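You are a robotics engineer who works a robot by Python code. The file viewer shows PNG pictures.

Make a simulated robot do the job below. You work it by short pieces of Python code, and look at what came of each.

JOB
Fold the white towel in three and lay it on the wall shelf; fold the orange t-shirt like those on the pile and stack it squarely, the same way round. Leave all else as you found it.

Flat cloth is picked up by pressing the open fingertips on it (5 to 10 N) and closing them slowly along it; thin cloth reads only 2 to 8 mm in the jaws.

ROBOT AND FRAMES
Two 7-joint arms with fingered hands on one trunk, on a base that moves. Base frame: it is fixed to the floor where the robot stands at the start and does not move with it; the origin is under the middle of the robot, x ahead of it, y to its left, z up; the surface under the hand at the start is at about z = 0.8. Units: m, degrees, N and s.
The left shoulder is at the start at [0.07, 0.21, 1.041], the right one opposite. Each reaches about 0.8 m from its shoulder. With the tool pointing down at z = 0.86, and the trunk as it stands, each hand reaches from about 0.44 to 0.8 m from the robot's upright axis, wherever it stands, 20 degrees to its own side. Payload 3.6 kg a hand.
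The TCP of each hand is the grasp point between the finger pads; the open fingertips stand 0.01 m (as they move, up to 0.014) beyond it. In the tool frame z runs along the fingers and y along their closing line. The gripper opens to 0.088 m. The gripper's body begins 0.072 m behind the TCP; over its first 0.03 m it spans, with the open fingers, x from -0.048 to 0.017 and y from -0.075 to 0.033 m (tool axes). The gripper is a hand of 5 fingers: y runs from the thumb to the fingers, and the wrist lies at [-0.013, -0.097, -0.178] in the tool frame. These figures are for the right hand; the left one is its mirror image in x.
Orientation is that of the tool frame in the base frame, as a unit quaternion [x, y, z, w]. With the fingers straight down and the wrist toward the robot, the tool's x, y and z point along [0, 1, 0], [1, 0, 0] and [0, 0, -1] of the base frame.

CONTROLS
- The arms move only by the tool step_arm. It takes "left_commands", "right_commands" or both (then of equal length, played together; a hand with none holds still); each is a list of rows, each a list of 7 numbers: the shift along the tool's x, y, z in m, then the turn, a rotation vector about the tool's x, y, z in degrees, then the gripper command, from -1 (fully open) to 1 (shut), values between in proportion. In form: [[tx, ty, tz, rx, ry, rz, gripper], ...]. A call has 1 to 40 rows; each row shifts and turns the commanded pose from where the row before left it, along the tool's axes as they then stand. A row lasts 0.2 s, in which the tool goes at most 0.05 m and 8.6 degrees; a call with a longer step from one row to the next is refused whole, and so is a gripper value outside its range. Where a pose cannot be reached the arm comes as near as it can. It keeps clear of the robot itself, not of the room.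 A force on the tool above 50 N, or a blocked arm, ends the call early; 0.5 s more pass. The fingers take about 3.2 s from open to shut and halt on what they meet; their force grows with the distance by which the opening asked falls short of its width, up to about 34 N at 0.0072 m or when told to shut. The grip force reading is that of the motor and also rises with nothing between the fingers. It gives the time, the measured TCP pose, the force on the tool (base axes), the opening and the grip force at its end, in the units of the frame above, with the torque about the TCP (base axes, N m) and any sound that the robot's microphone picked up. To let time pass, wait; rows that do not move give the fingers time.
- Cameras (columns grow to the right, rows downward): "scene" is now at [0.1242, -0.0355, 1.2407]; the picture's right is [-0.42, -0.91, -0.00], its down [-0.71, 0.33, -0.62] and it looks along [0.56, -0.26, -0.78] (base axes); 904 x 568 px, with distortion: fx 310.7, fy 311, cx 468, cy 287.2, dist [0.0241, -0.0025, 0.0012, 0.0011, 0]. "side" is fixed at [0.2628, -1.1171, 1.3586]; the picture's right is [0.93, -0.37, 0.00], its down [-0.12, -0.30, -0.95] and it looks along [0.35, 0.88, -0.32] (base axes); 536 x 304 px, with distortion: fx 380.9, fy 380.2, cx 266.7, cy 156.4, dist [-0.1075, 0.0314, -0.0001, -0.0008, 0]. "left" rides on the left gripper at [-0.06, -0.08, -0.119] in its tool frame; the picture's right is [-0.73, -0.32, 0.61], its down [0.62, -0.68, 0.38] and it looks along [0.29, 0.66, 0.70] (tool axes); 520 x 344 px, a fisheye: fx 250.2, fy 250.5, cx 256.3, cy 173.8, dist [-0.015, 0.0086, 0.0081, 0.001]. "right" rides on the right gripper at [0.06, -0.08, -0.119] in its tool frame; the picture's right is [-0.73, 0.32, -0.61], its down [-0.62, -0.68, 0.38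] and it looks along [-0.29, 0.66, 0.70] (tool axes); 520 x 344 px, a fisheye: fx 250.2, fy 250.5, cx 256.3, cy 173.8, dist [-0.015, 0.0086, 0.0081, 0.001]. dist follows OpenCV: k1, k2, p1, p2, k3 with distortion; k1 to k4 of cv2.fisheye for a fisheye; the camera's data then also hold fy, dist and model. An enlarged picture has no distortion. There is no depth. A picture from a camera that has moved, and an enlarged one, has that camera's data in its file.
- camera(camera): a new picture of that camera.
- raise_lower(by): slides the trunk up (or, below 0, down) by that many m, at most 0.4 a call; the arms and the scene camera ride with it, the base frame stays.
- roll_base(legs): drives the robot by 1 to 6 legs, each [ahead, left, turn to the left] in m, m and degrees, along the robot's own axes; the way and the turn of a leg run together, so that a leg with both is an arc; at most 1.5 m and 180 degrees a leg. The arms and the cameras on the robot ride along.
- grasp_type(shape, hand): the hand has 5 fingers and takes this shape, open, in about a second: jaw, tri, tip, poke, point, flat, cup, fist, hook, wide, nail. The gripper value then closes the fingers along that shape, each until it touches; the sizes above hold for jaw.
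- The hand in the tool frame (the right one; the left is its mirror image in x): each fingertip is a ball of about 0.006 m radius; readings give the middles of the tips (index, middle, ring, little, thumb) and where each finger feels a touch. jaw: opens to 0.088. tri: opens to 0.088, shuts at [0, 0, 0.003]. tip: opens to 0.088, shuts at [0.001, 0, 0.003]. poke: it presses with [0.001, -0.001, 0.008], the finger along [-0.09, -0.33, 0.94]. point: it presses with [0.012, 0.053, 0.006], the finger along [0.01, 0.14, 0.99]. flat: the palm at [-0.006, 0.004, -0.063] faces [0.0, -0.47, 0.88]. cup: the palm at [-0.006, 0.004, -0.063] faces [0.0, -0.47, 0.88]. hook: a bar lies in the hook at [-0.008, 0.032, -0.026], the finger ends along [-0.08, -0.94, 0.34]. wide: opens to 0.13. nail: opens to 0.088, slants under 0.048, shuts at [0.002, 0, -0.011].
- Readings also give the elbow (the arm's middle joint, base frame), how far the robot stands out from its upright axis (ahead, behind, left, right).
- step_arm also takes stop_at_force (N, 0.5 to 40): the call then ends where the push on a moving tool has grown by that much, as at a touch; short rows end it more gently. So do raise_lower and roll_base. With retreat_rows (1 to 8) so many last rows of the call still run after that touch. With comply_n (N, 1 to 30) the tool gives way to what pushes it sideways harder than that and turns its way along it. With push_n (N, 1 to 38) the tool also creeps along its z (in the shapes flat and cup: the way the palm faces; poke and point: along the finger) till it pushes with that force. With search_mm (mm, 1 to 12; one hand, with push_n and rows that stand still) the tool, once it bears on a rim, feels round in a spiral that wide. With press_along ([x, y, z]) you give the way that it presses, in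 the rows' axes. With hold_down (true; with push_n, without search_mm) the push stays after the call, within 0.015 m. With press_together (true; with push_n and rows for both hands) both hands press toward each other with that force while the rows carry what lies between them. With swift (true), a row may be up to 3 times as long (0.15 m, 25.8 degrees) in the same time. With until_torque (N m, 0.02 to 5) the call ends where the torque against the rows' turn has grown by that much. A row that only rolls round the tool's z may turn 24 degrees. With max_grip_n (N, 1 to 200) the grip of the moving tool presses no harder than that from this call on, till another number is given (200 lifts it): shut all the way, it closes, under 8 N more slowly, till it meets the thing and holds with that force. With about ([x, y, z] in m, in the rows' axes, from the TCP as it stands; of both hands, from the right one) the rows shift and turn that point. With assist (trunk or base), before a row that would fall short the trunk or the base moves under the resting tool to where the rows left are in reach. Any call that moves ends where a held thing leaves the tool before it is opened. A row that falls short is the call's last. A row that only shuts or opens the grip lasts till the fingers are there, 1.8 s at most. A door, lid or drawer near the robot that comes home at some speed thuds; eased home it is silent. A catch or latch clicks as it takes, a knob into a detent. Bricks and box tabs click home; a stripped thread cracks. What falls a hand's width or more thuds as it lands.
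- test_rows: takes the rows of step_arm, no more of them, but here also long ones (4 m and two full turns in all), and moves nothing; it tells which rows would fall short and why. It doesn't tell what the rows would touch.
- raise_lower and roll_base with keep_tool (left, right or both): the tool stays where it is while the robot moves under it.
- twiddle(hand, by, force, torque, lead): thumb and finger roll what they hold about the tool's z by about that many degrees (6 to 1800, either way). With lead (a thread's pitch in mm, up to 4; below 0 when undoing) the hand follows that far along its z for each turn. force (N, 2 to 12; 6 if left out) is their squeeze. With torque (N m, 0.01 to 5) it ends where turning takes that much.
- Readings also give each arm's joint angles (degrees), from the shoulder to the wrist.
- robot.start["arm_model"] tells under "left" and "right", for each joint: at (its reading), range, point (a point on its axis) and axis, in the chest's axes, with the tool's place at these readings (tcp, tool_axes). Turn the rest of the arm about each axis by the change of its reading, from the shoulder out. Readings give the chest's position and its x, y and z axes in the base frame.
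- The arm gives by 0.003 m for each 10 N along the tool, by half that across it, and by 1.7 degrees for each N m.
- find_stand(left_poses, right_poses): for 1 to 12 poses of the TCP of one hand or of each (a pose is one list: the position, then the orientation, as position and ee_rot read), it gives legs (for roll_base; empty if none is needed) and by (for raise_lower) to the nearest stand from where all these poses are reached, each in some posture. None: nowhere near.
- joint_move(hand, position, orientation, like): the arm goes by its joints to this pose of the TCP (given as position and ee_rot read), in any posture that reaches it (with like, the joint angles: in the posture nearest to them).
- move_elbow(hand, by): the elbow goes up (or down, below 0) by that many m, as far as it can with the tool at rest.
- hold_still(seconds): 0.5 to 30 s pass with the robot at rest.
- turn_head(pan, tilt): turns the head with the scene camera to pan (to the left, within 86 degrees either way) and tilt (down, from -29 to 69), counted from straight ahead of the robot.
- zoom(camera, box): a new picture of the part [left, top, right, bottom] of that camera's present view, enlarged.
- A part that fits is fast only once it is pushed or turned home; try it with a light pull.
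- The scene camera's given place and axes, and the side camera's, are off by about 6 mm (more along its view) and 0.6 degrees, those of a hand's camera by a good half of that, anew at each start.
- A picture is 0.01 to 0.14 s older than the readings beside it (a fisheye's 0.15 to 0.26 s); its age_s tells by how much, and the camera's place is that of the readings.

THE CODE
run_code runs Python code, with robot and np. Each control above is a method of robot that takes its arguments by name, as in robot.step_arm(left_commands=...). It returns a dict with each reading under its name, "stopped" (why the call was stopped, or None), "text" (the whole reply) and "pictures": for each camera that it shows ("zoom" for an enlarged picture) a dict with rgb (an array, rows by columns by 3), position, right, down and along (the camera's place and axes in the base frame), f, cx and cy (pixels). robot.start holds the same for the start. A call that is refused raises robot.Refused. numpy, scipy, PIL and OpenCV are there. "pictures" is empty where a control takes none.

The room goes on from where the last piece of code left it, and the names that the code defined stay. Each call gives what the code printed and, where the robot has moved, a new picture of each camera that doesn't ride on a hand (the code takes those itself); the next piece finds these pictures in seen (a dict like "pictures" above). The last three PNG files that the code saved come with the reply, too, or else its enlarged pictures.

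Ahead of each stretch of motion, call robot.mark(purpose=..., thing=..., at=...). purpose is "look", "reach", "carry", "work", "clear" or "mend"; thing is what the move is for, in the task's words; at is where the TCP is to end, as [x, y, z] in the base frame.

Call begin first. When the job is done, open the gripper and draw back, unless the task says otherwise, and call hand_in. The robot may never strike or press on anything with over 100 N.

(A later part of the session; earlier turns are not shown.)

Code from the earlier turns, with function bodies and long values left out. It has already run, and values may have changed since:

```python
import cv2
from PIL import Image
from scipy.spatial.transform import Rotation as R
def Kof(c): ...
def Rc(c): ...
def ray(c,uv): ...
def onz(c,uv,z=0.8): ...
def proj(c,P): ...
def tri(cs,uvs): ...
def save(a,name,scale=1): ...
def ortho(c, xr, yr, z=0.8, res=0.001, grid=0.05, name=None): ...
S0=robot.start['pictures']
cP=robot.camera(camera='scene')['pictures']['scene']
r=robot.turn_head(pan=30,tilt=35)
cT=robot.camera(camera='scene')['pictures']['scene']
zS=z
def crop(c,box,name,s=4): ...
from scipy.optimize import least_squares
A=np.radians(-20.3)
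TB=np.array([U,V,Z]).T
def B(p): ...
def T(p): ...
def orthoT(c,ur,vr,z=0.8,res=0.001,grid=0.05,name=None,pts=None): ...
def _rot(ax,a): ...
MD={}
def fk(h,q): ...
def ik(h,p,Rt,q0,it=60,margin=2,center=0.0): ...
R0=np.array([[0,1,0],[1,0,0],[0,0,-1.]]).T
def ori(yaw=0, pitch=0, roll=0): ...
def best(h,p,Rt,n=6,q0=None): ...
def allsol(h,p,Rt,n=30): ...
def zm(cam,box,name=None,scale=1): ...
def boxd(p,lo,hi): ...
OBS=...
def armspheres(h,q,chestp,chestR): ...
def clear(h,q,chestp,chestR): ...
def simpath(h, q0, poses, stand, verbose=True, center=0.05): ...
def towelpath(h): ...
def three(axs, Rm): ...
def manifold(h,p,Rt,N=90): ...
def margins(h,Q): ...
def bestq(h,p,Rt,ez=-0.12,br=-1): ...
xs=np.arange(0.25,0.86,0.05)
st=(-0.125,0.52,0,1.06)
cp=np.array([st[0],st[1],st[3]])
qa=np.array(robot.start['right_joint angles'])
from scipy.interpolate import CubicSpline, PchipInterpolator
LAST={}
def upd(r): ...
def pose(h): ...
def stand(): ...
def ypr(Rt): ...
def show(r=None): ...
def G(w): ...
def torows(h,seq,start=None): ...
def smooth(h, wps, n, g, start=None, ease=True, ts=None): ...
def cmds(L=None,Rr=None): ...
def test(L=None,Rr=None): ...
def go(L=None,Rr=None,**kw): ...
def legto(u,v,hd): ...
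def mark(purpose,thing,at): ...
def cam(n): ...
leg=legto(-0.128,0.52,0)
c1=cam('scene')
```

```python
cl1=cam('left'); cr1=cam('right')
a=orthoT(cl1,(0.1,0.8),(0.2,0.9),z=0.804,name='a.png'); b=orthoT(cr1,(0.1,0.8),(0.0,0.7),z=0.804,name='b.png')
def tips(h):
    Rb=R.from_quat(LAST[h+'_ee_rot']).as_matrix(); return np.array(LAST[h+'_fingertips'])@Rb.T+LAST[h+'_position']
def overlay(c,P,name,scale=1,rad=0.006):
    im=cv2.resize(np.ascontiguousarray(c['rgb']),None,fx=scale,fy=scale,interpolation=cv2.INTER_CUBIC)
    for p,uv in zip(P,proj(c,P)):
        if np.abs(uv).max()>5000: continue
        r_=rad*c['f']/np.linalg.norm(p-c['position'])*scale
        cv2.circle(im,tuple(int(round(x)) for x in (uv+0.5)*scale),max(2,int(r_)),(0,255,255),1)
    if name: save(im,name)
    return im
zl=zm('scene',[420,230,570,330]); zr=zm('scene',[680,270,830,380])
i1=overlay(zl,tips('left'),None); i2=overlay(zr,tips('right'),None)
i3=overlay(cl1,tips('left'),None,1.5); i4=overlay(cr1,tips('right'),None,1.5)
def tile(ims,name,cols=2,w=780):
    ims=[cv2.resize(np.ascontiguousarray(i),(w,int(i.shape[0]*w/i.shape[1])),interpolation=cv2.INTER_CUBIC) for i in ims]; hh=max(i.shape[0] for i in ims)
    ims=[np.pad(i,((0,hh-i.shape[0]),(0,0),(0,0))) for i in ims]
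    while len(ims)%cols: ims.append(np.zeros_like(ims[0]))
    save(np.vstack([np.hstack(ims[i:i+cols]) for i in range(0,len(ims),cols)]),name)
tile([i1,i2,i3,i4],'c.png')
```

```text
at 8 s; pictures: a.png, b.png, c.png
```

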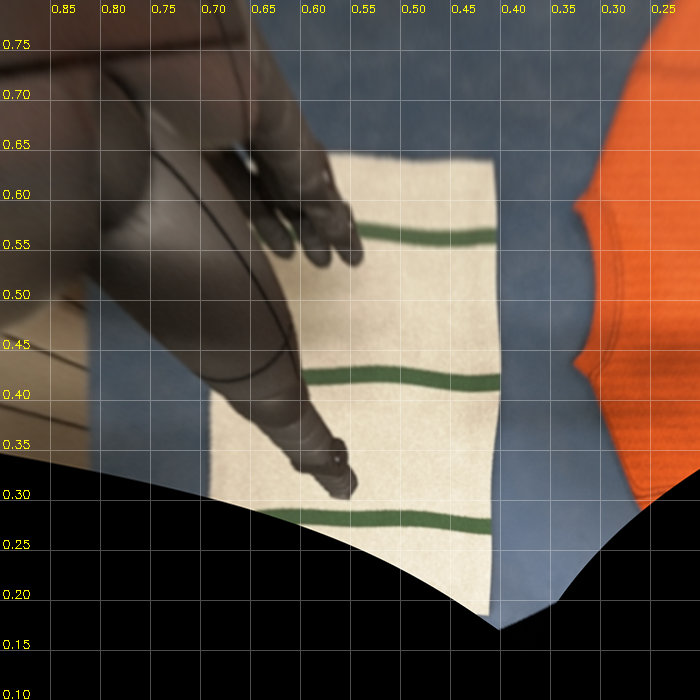

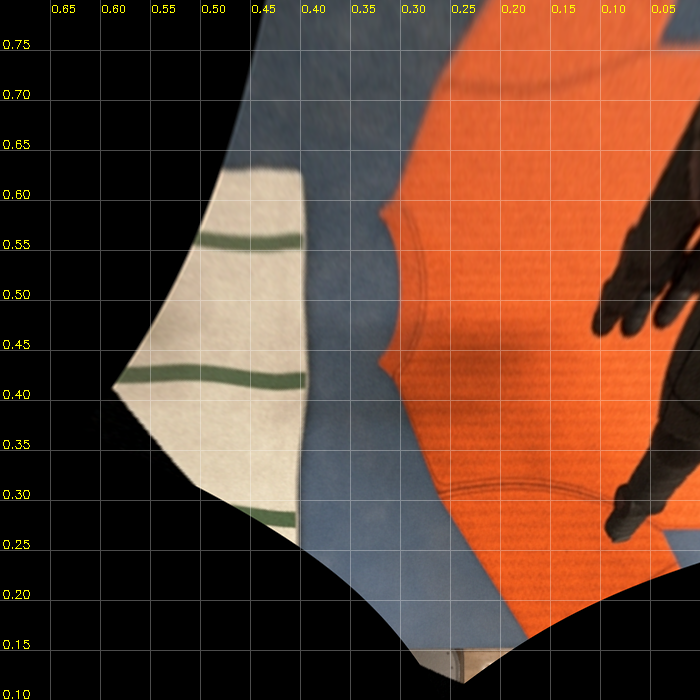

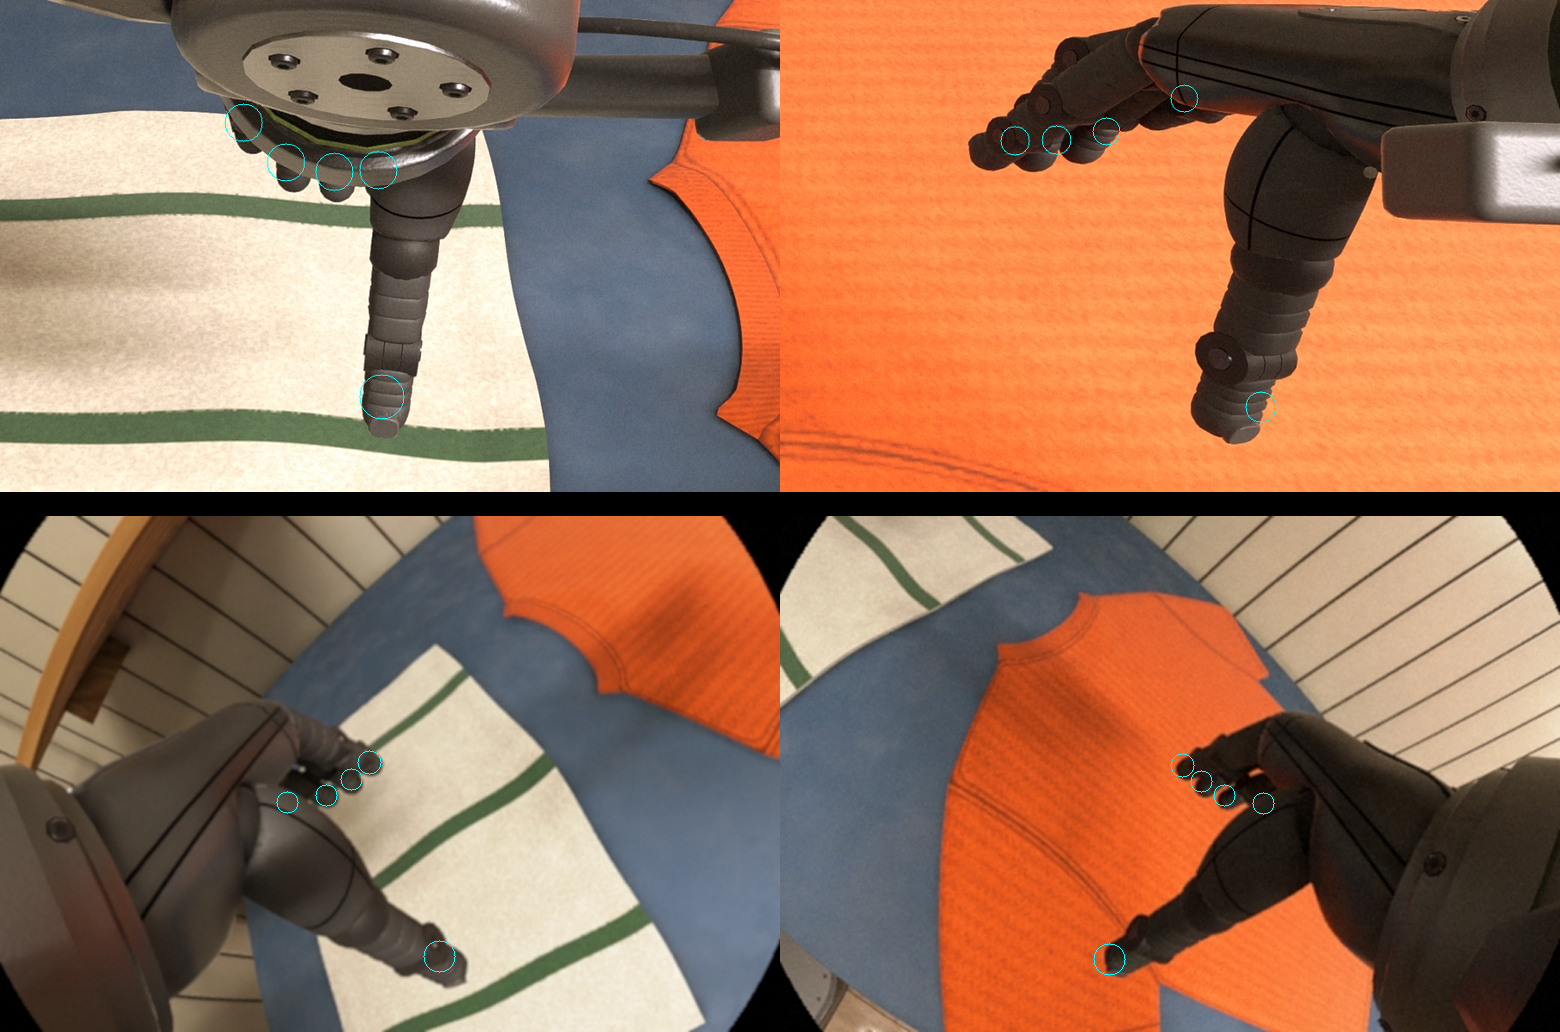

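```python
PICS=[('scene',S0['scene']),('left',S0['left']),('right',S0['right']),('side',S0['side']),('scene',cP),('scene',cT),('scene',c1),('left',cl1),('right',cr1),('side',zS),('side',seen['side'])]
L=smooth('left',[([0.47,0.60,0.925],(0,0,0)),([0.585,0.655,0.865],(0,0,0))],14,G(0.05))
t=test(L); print({k:v for k,v in t.items() if k not in('text','pictures')})
simpath('left',LAST['left_joint angles'],[(x[0],x[1]) for x in L[3::5]],stand());
```

```text
TEST: every row is in reach
left fingertips at the last pose, as now bent (base frame): [[0.819, 0.391, 0.863], [0.825, 0.404, 0.862], [0.83, 0.417, 0.865], [0.833, 0.43, 0.881], [0.728, 0.43, 0.864]]
{'stopped': None, 'every row is in reach': '', 'left fingertips at the last pose, as now bent (base frame)': [[0.819, 0.391, 0.863], [0.825, 0.404, 0.862], [0.83, 0.417, 0.865], [0.833, 0.43, 0.881], [0.728, 0.43, 0.864]]}
l [0.3933 0.5389 0.9514] err 0.000 mg 15 [ 125.   21. -114.  106.   81.  -66.   87.] elb [0.19 0.81 1.2 ] {}
l [0.5016 0.6187 0.9114] err 0.000 mg 18 [ 107.   28. -107.   86.   73.  -63.   64.] elb [0.21 0.85 1.12] {}
l [0.585 0.655 0.865] err 0.000 mg 23 [ 93.  21. -97.  58.  71. -58.  43.] elb [0.23 0.81 1.05] {'shelf': 0.055}
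at 8 s; pictures: scene, side
```

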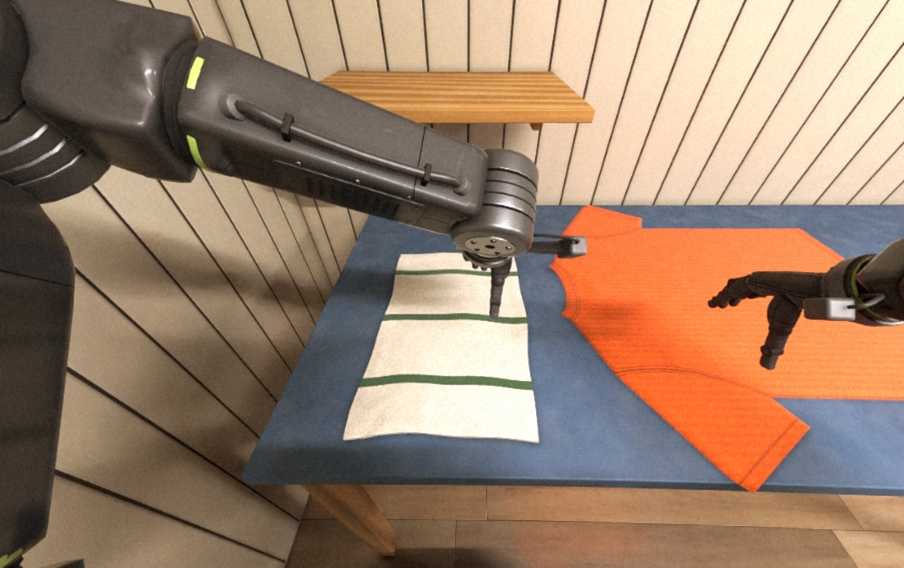

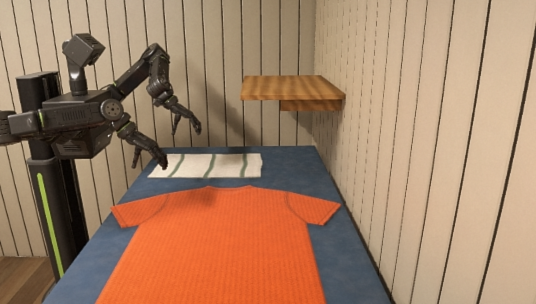

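```python
mark('reach','the white towel',[0.592,0.655,0.81])
L=smooth('left',[([0.47,0.60,0.92],(0,0,0)),([0.58,0.655,0.858],(0,0,0))],14,G(0.05))
go(L)
PICS.append(('left',cam('left')))
def chestfr():
    return T(LAST['chest position']), TB.T@np.array(LAST['chest axes']).T
def jmove(h,p,e,like=None,**kw):
    cp,cR=chestfr(); Rt=ori(*e)
    if like is None: like=bestq(h,cR.T@(np.array(p)-cp),cR.T@Rt,**kw)[1]
    print('like',np.round(like))
    r=robot.joint_move(hand=h,position=[float(x) for x in B(p)],orientation=[float(x) for x in R.from_matrix(TB@Rt).as_quat()],like=[float(x) for x in like]); show(r); return r
mark('reach','the white towel',[0.592,0.44,0.81])
jmove('right',[0.50,0.41,0.915],(0,0,0),like=[108,29,-108,86,73,-62,66])
PICS.append(('right',cam('right')))
tile([PICS[-2][1]['rgb'],PICS[-1][1]['rgb']],'a.png')
```

```text
| left joints allow a turn about the tool's z of: [60.0, -60.0]
l [0.579  0.6558 0.8581] ypr [ 0.2 -0.   0.2] F [-0.3 -0.7 -0.7] w 0.0508 gf 0.1 q [ 105   20 -122   63   87  -46   50] elb [0.23 0.81 1.1 ]
r [0.2839 0.1603 0.9452] ypr [ 0.8 -0.1  0.1] F [ 0.3 -0.5 -0.1] w 0.0876 gf 0.0 q [  36  106  -25  132  -95   60 -140] elb [-0.07  0.    1.12]
stand [-0.123  0.511  1.     1.041] t 12.7
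like [ 108   29 -108   86   73  -62   66]
l [0.5792 0.6567 0.8584] ypr [ 0.2 -0.   0.2] F [-0.3 -0.2 -0.2] w 0.0508 gf 0.1 q [ 105   20 -122   63   87  -46   50] elb [0.23 0.81 1.1 ]
r [0.5002 0.4097 0.9145] ypr [-0.1 -0.2 -0. ] F [ 0.2 -0.  -0.9] w 0.0878 gf 0.0 q [ 106   31 -104   90   71  -66   65] elb [0.22 0.17 1.11]
stand [-0.122  0.511  1.     1.042] t 17.0
at 17 s; pictures: scene, side, a.png
```

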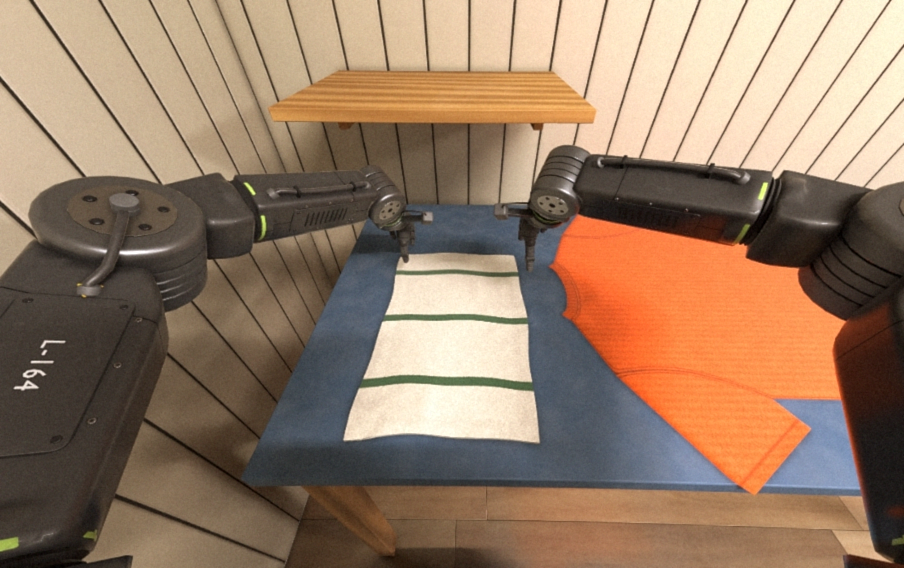

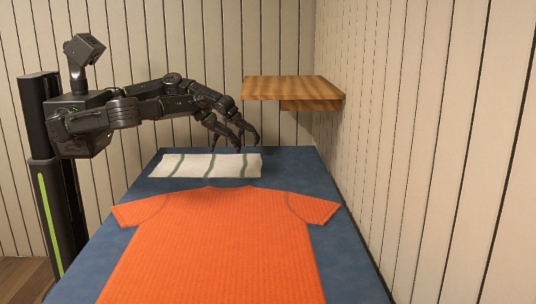

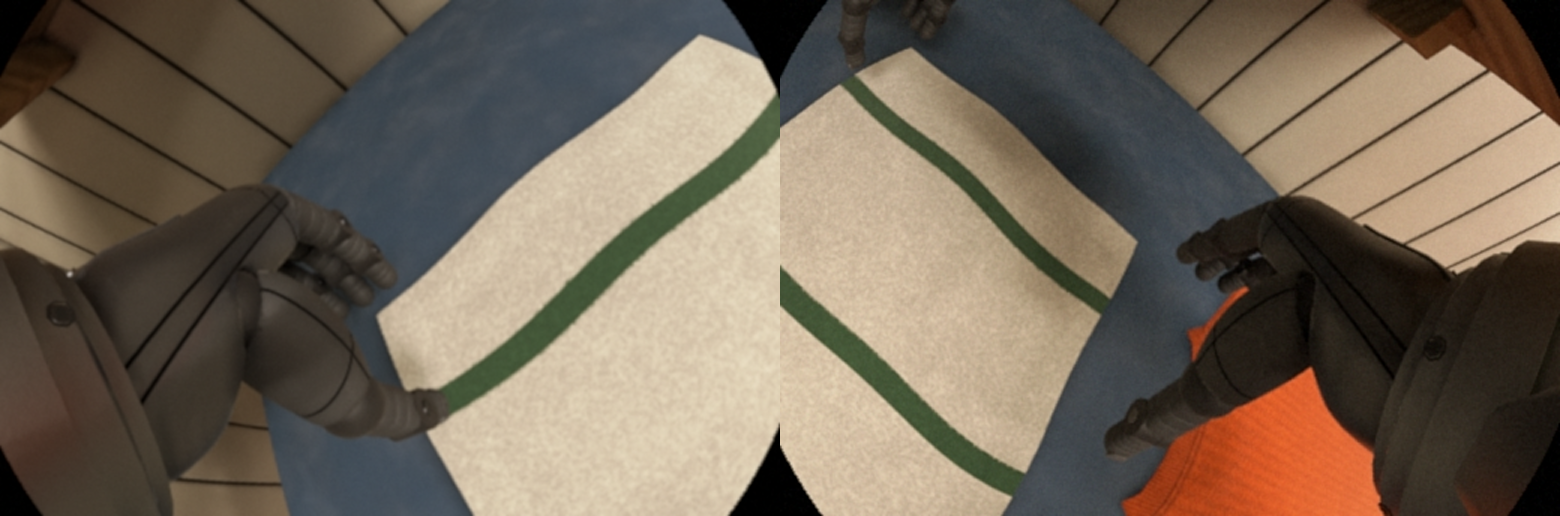

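```python
c2=cam('scene'); PICS.append(('scene',c2))
PICS.append(('scene',zm('scene',[330,230,650,450])))
PICS.append(('side',zm('side',[100,140,350,280])))
CAL={k:np.zeros(6) for k in ('scene','left','right','side')}
def corr(c,x):
    c=dict(c); Rm=Rc(c); c['position']=np.array(c['position'])+Rm@x[:3]; Rn=Rm@R.from_rotvec(x[3:]).as_matrix()
    c['right'],c['down'],c['along']=Rn.T; return c
def patch(c,p,half,res=0.001):
    g=np.arange(-half,half+1)*res; X,Y=np.meshgrid(p[0]-g,p[1]-g,indexing='ij')
    uv=proj(c,B(np.c_[X.ravel(),Y.ravel(),np.full(X.size,p[2])])).reshape(X.shape+(2,)).astype(np.float32)
    H,W=c['rgb'].shape[:2]
    ok=(uv[...,0]>=0)&(uv[...,0]<W-1)&(uv[...,1]>=0)&(uv[...,1]<H-1)
    return cv2.remap(np.ascontiguousarray(c['rgb']),uv[...,0],uv[...,1],cv2.INTER_CUBIC).astype(np.float32),ok
FE={'tFR':(0.633,0.412,0.804),'tFL':(0.632,0.685,0.804),'tNL':(0.195,0.688,0.804),'tNR':(0.194,0.415,0.804),
 's1R':(0.56,0.408,0.804),'s2R':(0.418,0.404,0.804),'s3R':(0.279,0.413,0.804),'s1L':(0.562,0.684,0.804),'s2L':(0.424,0.682,0.804),'s3L':(0.282,0.688,0.804),
 'cF':(0.59,0.328,0.802),'cN':(0.438,0.328,0.802),'nsA':(0.145,0.155,0.802),'nsB':(0.225,0.022,0.802),'nAp':(0.27,0.04,0.802),'fsB':(0.81,0.025,0.802),'fAp':(0.76,0.04,0.802),'fsA':(0.885,0.155,0.802),'hF':(0.76,-0.37,0.802),'hN':(0.275,-0.37,0.802)}
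def feat(im):
    s=im.sum(2)+30; return np.dstack([(im[...,0]-im[...,2])/255,im[...,1]/255*0.5]).astype(np.float32)
OB=[]
for n,p in FE.items():
    cands=[]
    for i,(k,c) in enumerate(PICS):
        im,ok=patch(c,p,38)
        if ok[8:-8,8:-8].all():
            d=np.linalg.norm(B(p)-c['position']); cosv=(c['position'][2]-p[2])/d
            cands.append((d/c['f']/np.sqrt(cosv),i,im))
    if len(cands)<2: continue
    bestset=None
    for ref in cands:
        tpl=feat(ref[2])[18:-18,18:-18]; got=[]
        if tpl[...,0].std()<0.05: continue
        for r_,i,im in cands:
            m=cv2.matchTemplate(feat(im),tpl,cv2.TM_CCOEFF_NORMED); y,x=np.unravel_index(m.argmax(),m.shape)
            if m.max()>0.9 and 0<y<36 and 0<x<36:
                dy=(m[y-1,x]-m[y+1,x])/(2*(m[y-1,x]-2*m[y,x]+m[y+1,x])); dx=(m[y,x-1]-m[y,x+1])/(2*(m[y,x-1]-2*m[y,x]+m[y,x+1]))
                P=np.array(p)-[(y+dy-18)*0.001,(x+dx-18)*0.001,0]; got.append((n,i,proj(PICS[i][1],B(P))[0],m.max(),P))
        sc_=sum(g[3] for g in got)-ref[0]*100
        if bestset is None or sc_>bestset[0]: bestset=(sc_,got)
    if bestset and len(bestset[1])>1:
        OB+=bestset[1]; print(n,[(PICS[g[1]][0][:2]+str(g[1]),tuple(((g[4]-p)*1000)[:2].round().astype(int).tolist())) for g in bestset[1]])
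names=sorted({o[0] for o in OB}); ks=list(CAL)
def resid(x):
    cal={k:x[6*i:6*i+6] for i,k in enumerate(ks)}; P=x[25:].reshape(-1,2); dz=x[24]; out=[]
    cc=[corr(c,cal[k]) for k,c in PICS]
    for n,i,uv,_,_ in OB:
        j=names.index(n); out+=list((proj(cc[i],B([*P[j],FE[n][2]+dz]))[0]-uv)/max(0.6,cc[i]['f']*0.0012/np.linalg.norm(cc[i]['position']-B(FE[n]))))
    for k in ks:
        s=1 if k in('scene','side') else 0.6
        out+=list(cal[k][:3]/(0.004*s))+list(cal[k][3:]/np.radians(0.4*s))
    out.append(dz/0.004); return np.array(out)
x0=np.r_[np.zeros(25),np.array([FE[n][:2] for n in names]).ravel()]
sol=least_squares(resid,x0,loss='soft_l1',x_scale=0.003)
print('rms',np.sqrt(np.mean(resid(x0)**2)),np.sqrt(np.mean(sol.fun**2)),'dz',sol.x[24])
for i,k in enumerate(ks): CAL[k]=sol.x[6*i:6*i+6]; print(k,(CAL[k][:3]*1000).round(1),np.degrees(CAL[k][3:]).round(2))
def cam(n): return corr(robot.camera(camera=n)['pictures'][n],CAL[n])
def zm(n,box,name=None,scale=1):
    z=robot.zoom(camera=n,box=[float(b) for b in box])['pictures']['zoom']
    if name: save(z['rgb'],name,scale)
    return corr(z,CAL[n])
ims=[]
for k in ('scene','left','right'):
    orthoT(cam(k),(0.15,0.70),(0.3,0.75),z=0.804,name='t.png',grid=0.025); ims.append(np.array(Image.open('t.png')))
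tile(ims,'a.png',cols=3,w=520)
```

```text
tFR [('sc0', (-2, -8)), ('si3', (15, 12)), ('sc5', (-2, 3)), ('le7', (6, 2)), ('ri8', (-4, -6)), ('si9', (16, 10)), ('si10', (15, 13)), ('le11', (-1, -5)), ('ri12', (0, 0)), ('sc13', (-3, 4)), ('sc14', (-5, 4)), ('si15', (16, 8))]
tFL [('sc0', (0, -6)), ('sc5', (0, 7)), ('sc6', (-2, 4)), ('le11', (-2, 8)), ('ri12', (0, 0))]
tNL [('sc6', (0, 0)), ('sc13', (0, 0))]
tNR [('sc0', (2, -13)), ('sc5', (2, -2)), ('sc6', (-1, 0)), ('si10', (9, 8)), ('sc13', (0, 0)), ('si15', (10, 6))]
s1R [('sc0', (-3, -11)), ('si3', (13, 13)), ('sc5', (-3, 0)), ('sc6', (-5, 2)), ('le7', (0, 0)), ('ri8', (-5, -9)), ('si9', (13, 8)), ('si10', (12, 13)), ('ri12', (-1, -2)), ('sc13', (-5, 3)), ('sc14', (-6, 3)), ('si15', (14, 6))]
s2R [('sc0', (5, -10)), ('le1', (0, 0)), ('si3', (17, 17)), ('sc5', (5, 0)), ('sc6', (3, 3)), ('le7', (2, -1)), ('ri8', (4, -8)), ('si10', (17, 15)), ('sc13', (3, 3)), ('sc14', (2, 3))]
s3R [('sc0', (0, -11)), ('sc5', (0, 0)), ('sc6', (-2, 2)), ('le7', (-8, -2)), ('si10', (10, 11)), ('sc13', (-2, 2)), ('sc14', (-3, 2))]
s1L [('sc0', (1, -10)), ('sc5', (2, 3)), ('sc6', (-2, 0)), ('ri12', (2, -4)), ('sc13', (0, 0)), ('sc14', (-1, -1))]
s2L [('sc5', (3, 3)), ('sc6', (1, 1)), ('sc13', (1, 1)), ('sc14', (0, 0))]
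s3L [('sc5', (3, 4)), ('sc6', (1, 1)), ('sc13', (1, 1)), ('sc14', (0, 0))]
cF [('sc0', (0, -12)), ('le1', (-3, -3)), ('si3', (13, 14)), ('sc5', (0, -2)), ('sc6', (0, 0)), ('le7', (8, -6)), ('ri8', (0, -10)), ('si9', (15, 11)), ('si10', (16, 15)), ('sc13', (0, 0)), ('sc14', (-1, 0)), ('si15', (17, 11))]
cN [('sc0', (0, -10)), ('sc5', (0, 0)), ('sc6', (-3, 2)), ('le7', (-2, -5)), ('ri8', (-1, -8)), ('si10', (15, 14)), ('sc13', (-3, 2)), ('sc14', (-4, 2)), ('si15', (16, 11))]
nsA [('sc6', (0, 0)), ('sc13', (0, 0))]
nsB [('sc0', (0, 0)), ('si3', (7, 12)), ('sc6', (-3, 13)), ('si10', (7, 12)), ('sc13', (-3, 12)), ('si15', (9, 10))]
nAp [('sc0', (-10, -9)), ('si3', (-1, 3)), ('sc6', (-13, 4)), ('ri8', (-11, -10)), ('si10', (-2, 2)), ('sc13', (-14, 3)), ('si15', (0, 0))]
fsB [('sc0', (-15, 0)), ('le1', (0, 0)), ('ri2', (-12, -3)), ('si3', (2, 14)), ('sc4', (-12, -5)), ('sc6', (-14, 10)), ('ri8', (-17, 2)), ('si10', (2, 14)), ('si15', (3, 13))]
fAp [('sc0', (-13, -1)), ('le1', (0, 0)), ('ri2', (-6, -6)), ('si3', (9, 11)), ('sc4', (-9, -6)), ('sc5', (-13, 8)), ('sc6', (-15, 12)), ('ri8', (-16, 2)), ('si10', (9, 11)), ('si15', (10, 10))]
fsA [('le1', (0, 0)), ('ri2', (-16, -11)), ('si3', (1, 13)), ('si10', (1, 13)), ('si15', (5, 14))]
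hF [('sc4', (0, 0)), ('sc6', (-7, 16))]
hN [('sc0', (0, 0)), ('sc4', (14, -9))]
rms 4.716898192620065 0.861284156391024 dz 5.0892849210245133e-05
scene [ -0.   -5.9 -11.3] [-0.33 -0.1  -0.27]
left [-0.3 -2.9  7.4] [-0.25  0.03  0.42]
right [-1.2 -1.2 -6. ] [ 0.3  -0.03 -0.01]
side [-2.2  3.3 -5.6] [-0.03 -0.44  0.05]
at 17 s; pictures: t.png, a.png
```

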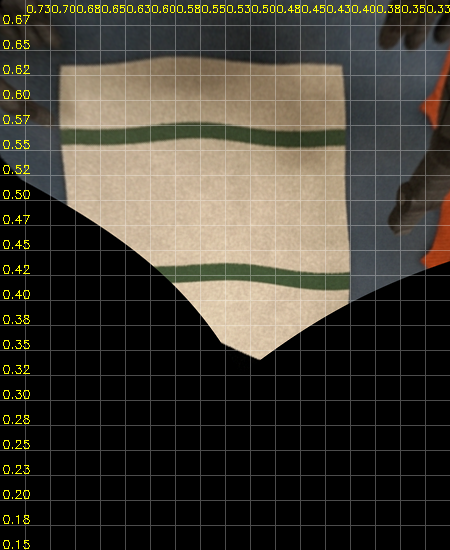

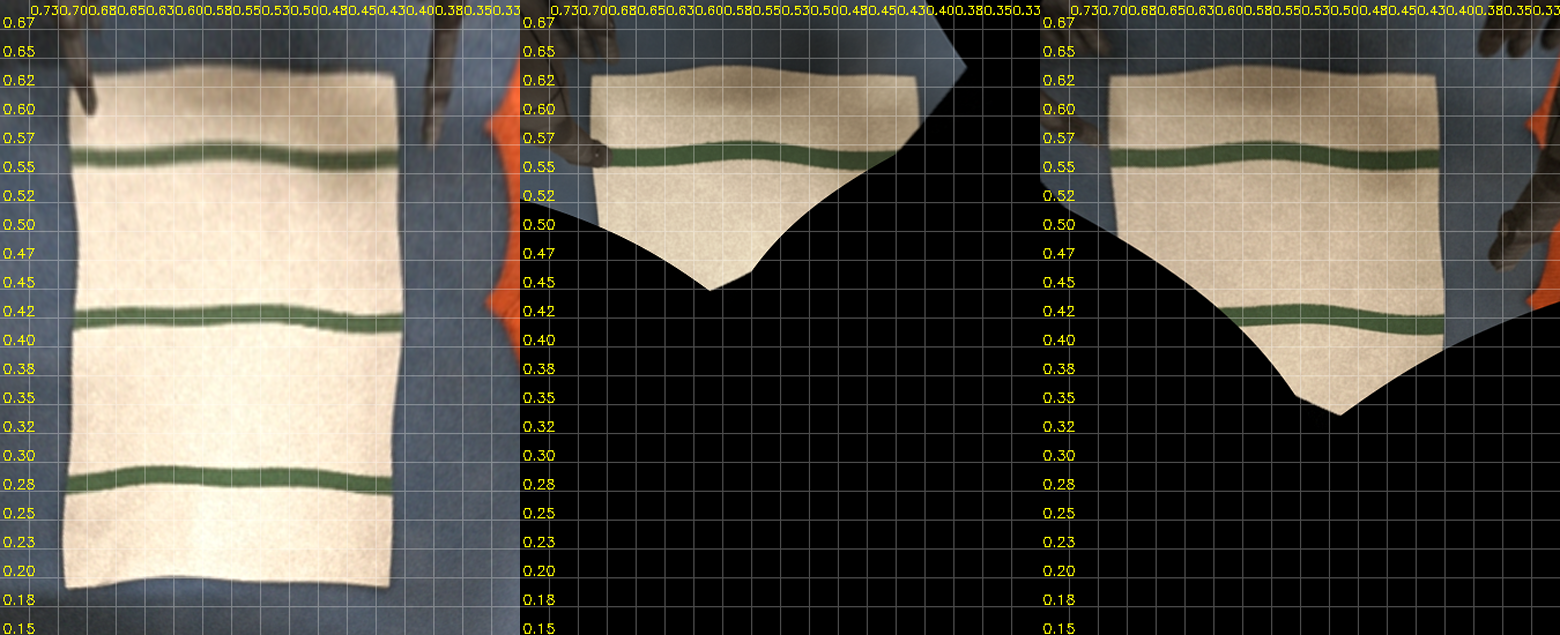

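```python
print(LAST['left_fingertips'])
mark('reach','the white towel',[0.593,0.44,0.813])
Rr=smooth('right',[([0.575,0.437,0.862],(0,0,0)),([0.593,0.44,0.821],(0,0,0))],10,G(0.05))
L=smooth('left',[([0.590,0.657,0.84],(0,0,0)),([0.593,0.657,0.821],(0,0,0))],10,G(0.05))
go(L,Rr)
def still(n,g): return [[0,0,0,0,0,0,float(g)]]*n
r=robot.step_arm(left_commands=still(6,G(0.05)),right_commands=still(6,G(0.05)),push_n=7); show(r)
print(LAST['left_fingertips'],LAST['right_fingertips'])
def look(box=None,name='a.png'):
    ims=[cam('left')['rgb'],cam('right')['rgb']]
    if box: ims.append(zm('side',box)['rgb'])
    return ims
def box_at(c,p,half):
    uv=proj(c,B(p))[0]; H,W=c['rgb'].shape[:2]; hw=half*c['f']/np.linalg.norm(B(p)-c['position']); hh=hw*H/W
    x=np.clip(uv[0],hw,W-hw); y=np.clip(uv[1],hh,H-hh); return [x-hw,y-hh,x+hw,y+hh]
def look(p,half=0.2,name='a.png',hs=None):
    cs=[cam('left'),cam('right'),zm('side',box_at(cam('side'),p,hs or half)),zm('scene',box_at(cam('scene'),p,half))]
    tile([c['rgb'] for c in cs],name); return cs
cs=look([0.55,0.55,0.83])
```

```text
[[-0.005, 0.0308, 0.0048], [0.0091, 0.0309, 0.0028], [0.0227, 0.0314, -0.0002], [0.0357, 0.0331, -0.0097], [-0.0008, -0.032, 0.0026]]
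  | left joints allow a turn about the tool's z of: [50.0, -50.0]
  | right joints allow a turn about the tool's z of: [40.0, -50.0]
l [0.5935 0.6565 0.8209] ypr [-0.3 -0.1 -0.5] F [-0.2  0.   0. ] w 0.0508 gf 0.1 q [ 100   17 -122   56   89  -42   46] elb [0.24 0.79 1.08]
r [0.5941 0.4406 0.8215] ypr [-0.1  0.2  0. ] F [ 0.2 -0.6 -0.1] w 0.0502 gf 0.0 q [  92   13 -105   53   72  -53   52] elb [0.25 0.27 1.05]
stand [-0.121  0.512  1.     1.041] t 19.7
  | left_mean force: [0.46, -0.04, 2.75]
  | right_mean force: [0.37, -0.7, 2.44]
  | left joints allow a turn about the tool's z of: [50.0, -50.0]
  | right joints allow a turn about the tool's z of: [40.0, -50.0]
l [0.5927 0.6568 0.8127] ypr [-0.3  0.2 -0.5] F [1.1 0.6 7.4] w 0.0508 gf 0.2 q [  99   17 -122   56   88  -41   47] elb [0.24 0.79 1.07]
r [0.5934 0.4404 0.8122] ypr [-0.1  0.3  0.1] F [ 1.2 -0.9  7.8] w 0.0502 gf 0.1 q [  91   12 -105   52   71  -52   52] elb [0.25 0.27 1.04]
stand [-0.124  0.512  1.     1.041] t 21.2
[[-0.0047, 0.0313, 0.0033], [0.0091, 0.0309, 0.0028], [0.0227, 0.0314, -0.0002], [0.0357, 0.0331, -0.0097], [0.0004, -0.0311, 0.0026]] [[0.005, 0.0312, 0.003], [-0.0097, 0.0305, 0.0031], [-0.0229, 0.0321, -0.0005], [-0.0367, 0.0335, -0.01], [-0.0011, -0.0307, 0.0019]]
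at 21 s; pictures: scene, side, a.png
```

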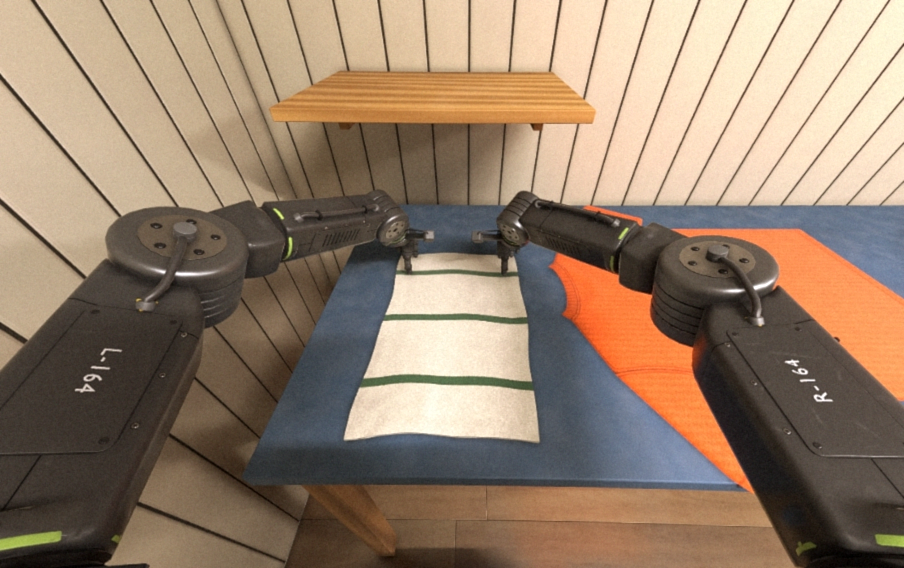

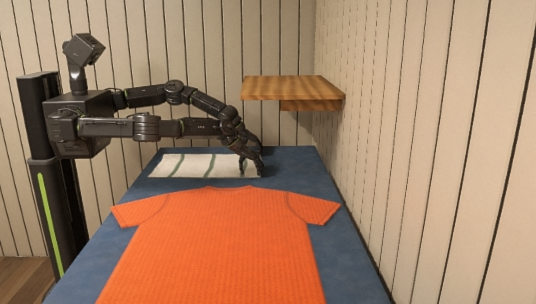

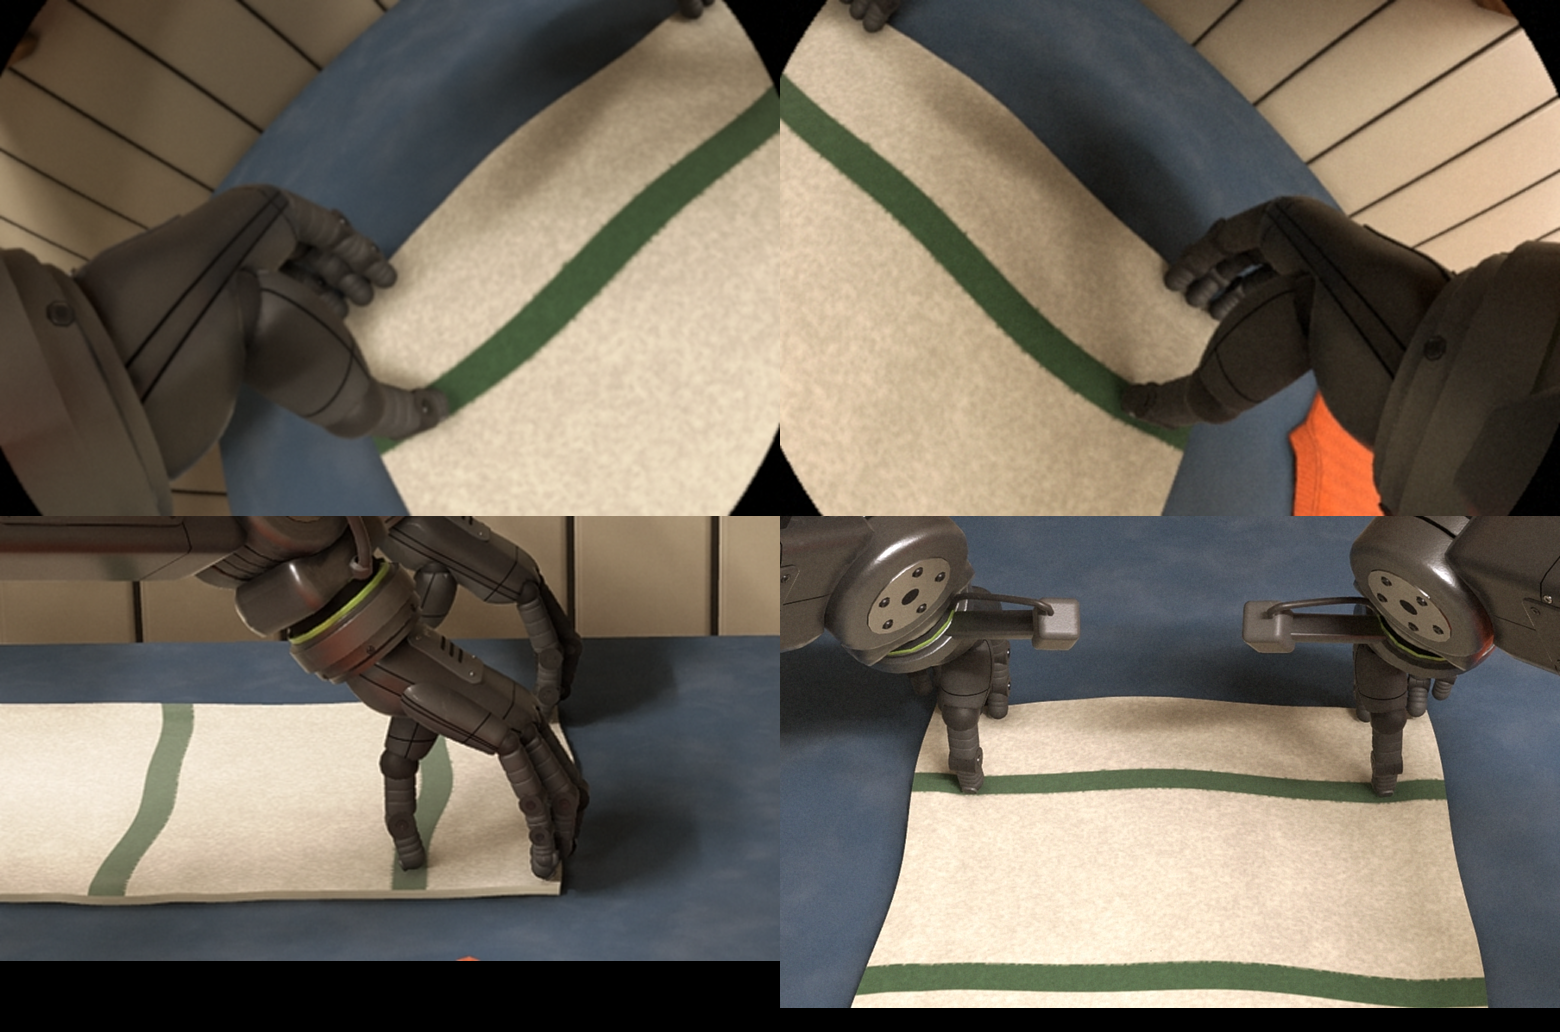

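```python
def pinchrows(w0,shift,wend=0.014,step=0.004,tail=4):
    n=int(round((w0-wend)/step)); ws=np.linspace(w0,wend,n+1)[1:]
    rows=[[0,float(shift/(n+1)),0,0,0,0,G(w)] for w in ws]+[[0,float(shift/(n+1)),0,0,0,0,1.0]]+still(tail,1.0)
    return rows
mark('work','the white towel',[0.575,0.44,0.813])
rows=pinchrows(0.05,-0.018)
r=robot.step_arm(left_commands=rows,right_commands=rows,push_n=7); show(r)
print(LAST['left_fingertips'],LAST['right_fingertips'])
cs=look([0.55,0.55,0.83],0.18,hs=0.14)
```

```text
| left_mean force: [1.17, -0.94, 6.51]
  | right_mean force: [2.39, 0.01, 7.22]
  | left joints allow a turn about the tool's z of: [60.0, -60.0]
  | right joints allow a turn about the tool's z of: [50.0, -60.0]
l [0.575  0.6573 0.8118] ypr [-0.3  0.3 -0.5] F [ 1.9 -0.3  8. ] w 0.0098 gf 34.0 q [ 102   20 -124   64   83  -41   54] elb [0.23 0.81 1.08]
r [0.5756 0.4416 0.8118] ypr [-0.1  0.5  0.2] F [1.6 1.7 7.2] w 0.0076 gf 34.1 q [  92   16 -106   61   68  -54   58] elb [0.25 0.25 1.05]
stand [-0.124  0.512  1.1    1.041] t 24.6
[[-0.0058, 0.0117, 0.0024], [0.0086, 0.0117, 0.0013], [0.0226, 0.0073, 0.0005], [0.0361, 0.0093, -0.01], [-0.0028, 0.0008, -0.0019]] [[0.0059, 0.0123, 0.0029], [-0.0102, 0.0104, 0.0023], [-0.0225, 0.0056, -0.0001], [-0.036, 0.0079, -0.0099], [0.0025, -0.0015, -0.0011]]
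at 25 s; pictures: scene, side, a.png
```

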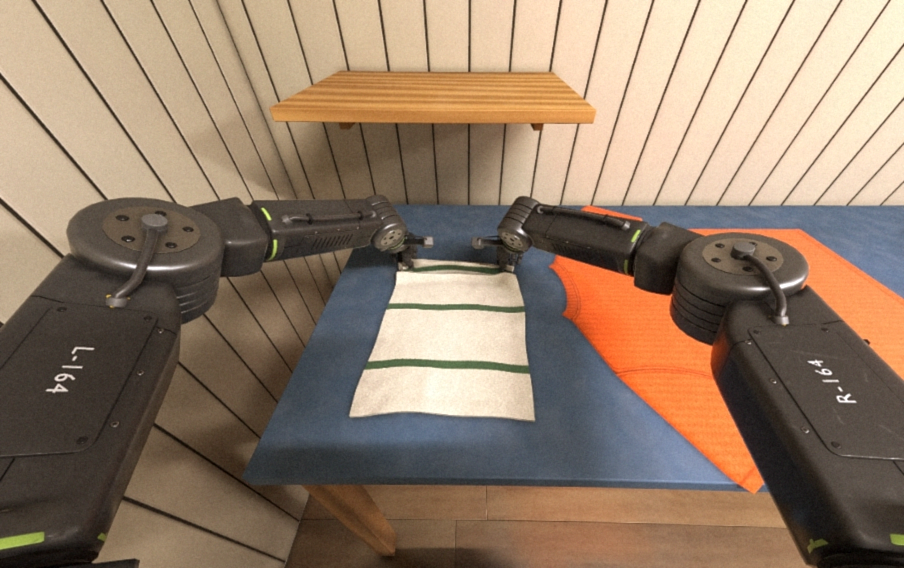

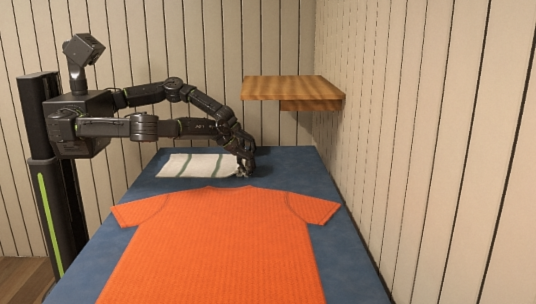

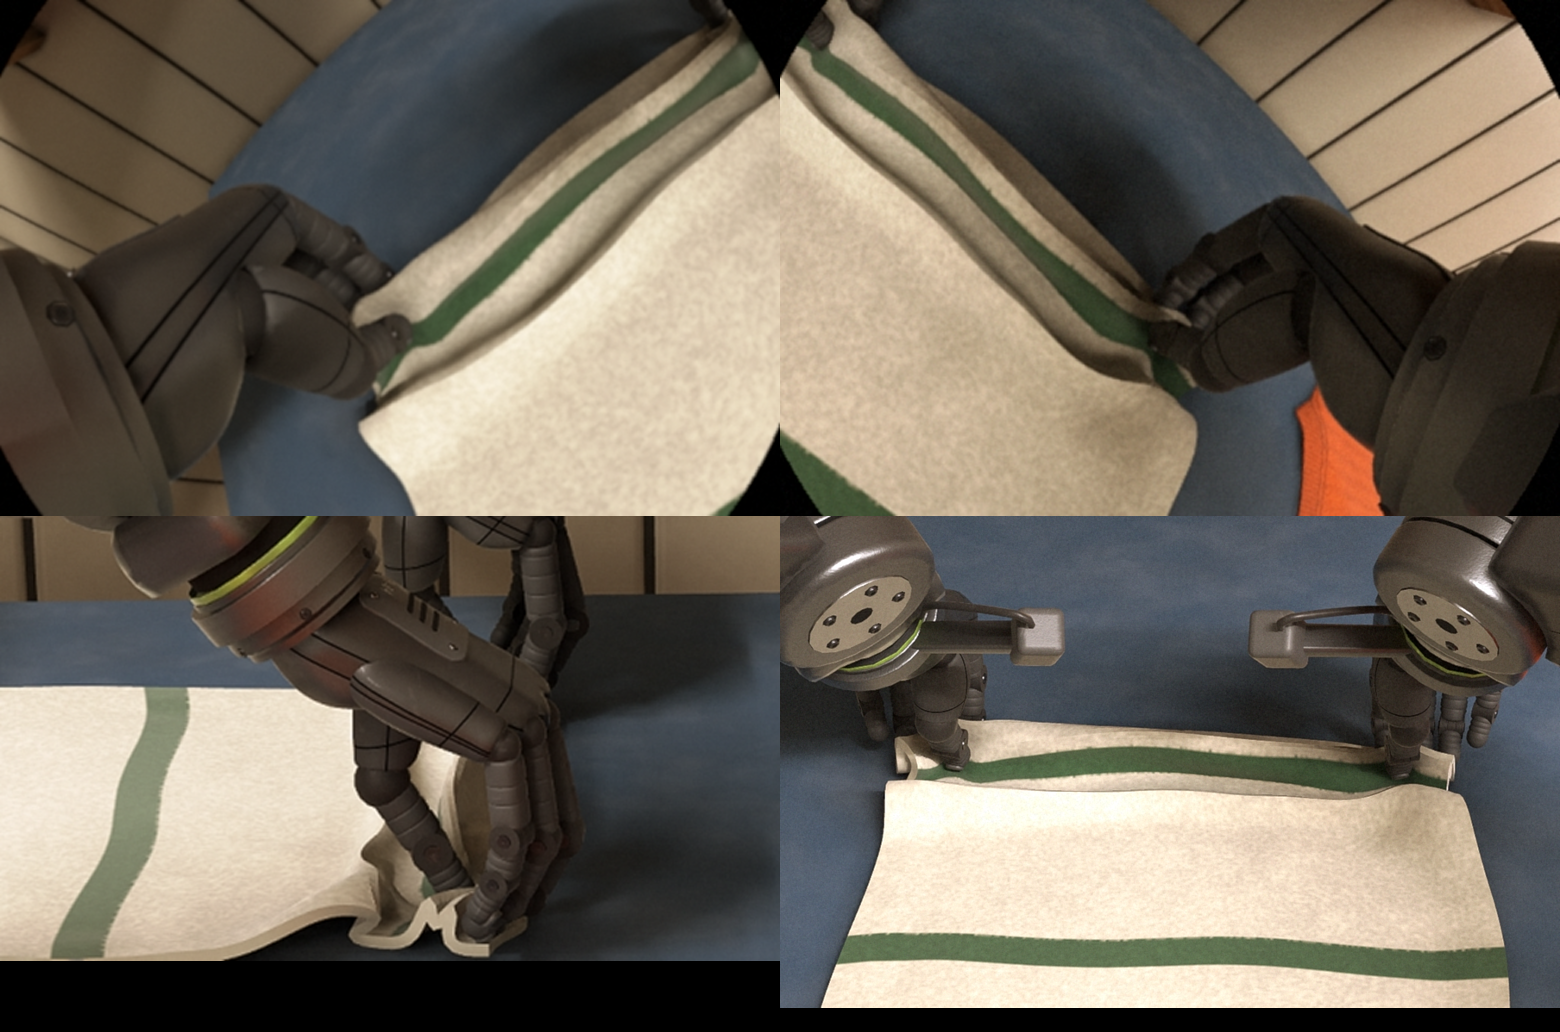

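```python
z=zm('side',box_at(cam('side'),[0.55,0.42,0.82],0.1),'a.png',2)
zs=zm('scene',[320,230,620,440])
orthoT(zs,(0.15,0.70),(0.3,0.75),z=0.804,name='b.png',grid=0.025,res=0.0006);
```

```text
at 25 s; pictures: a.png, b.png
```

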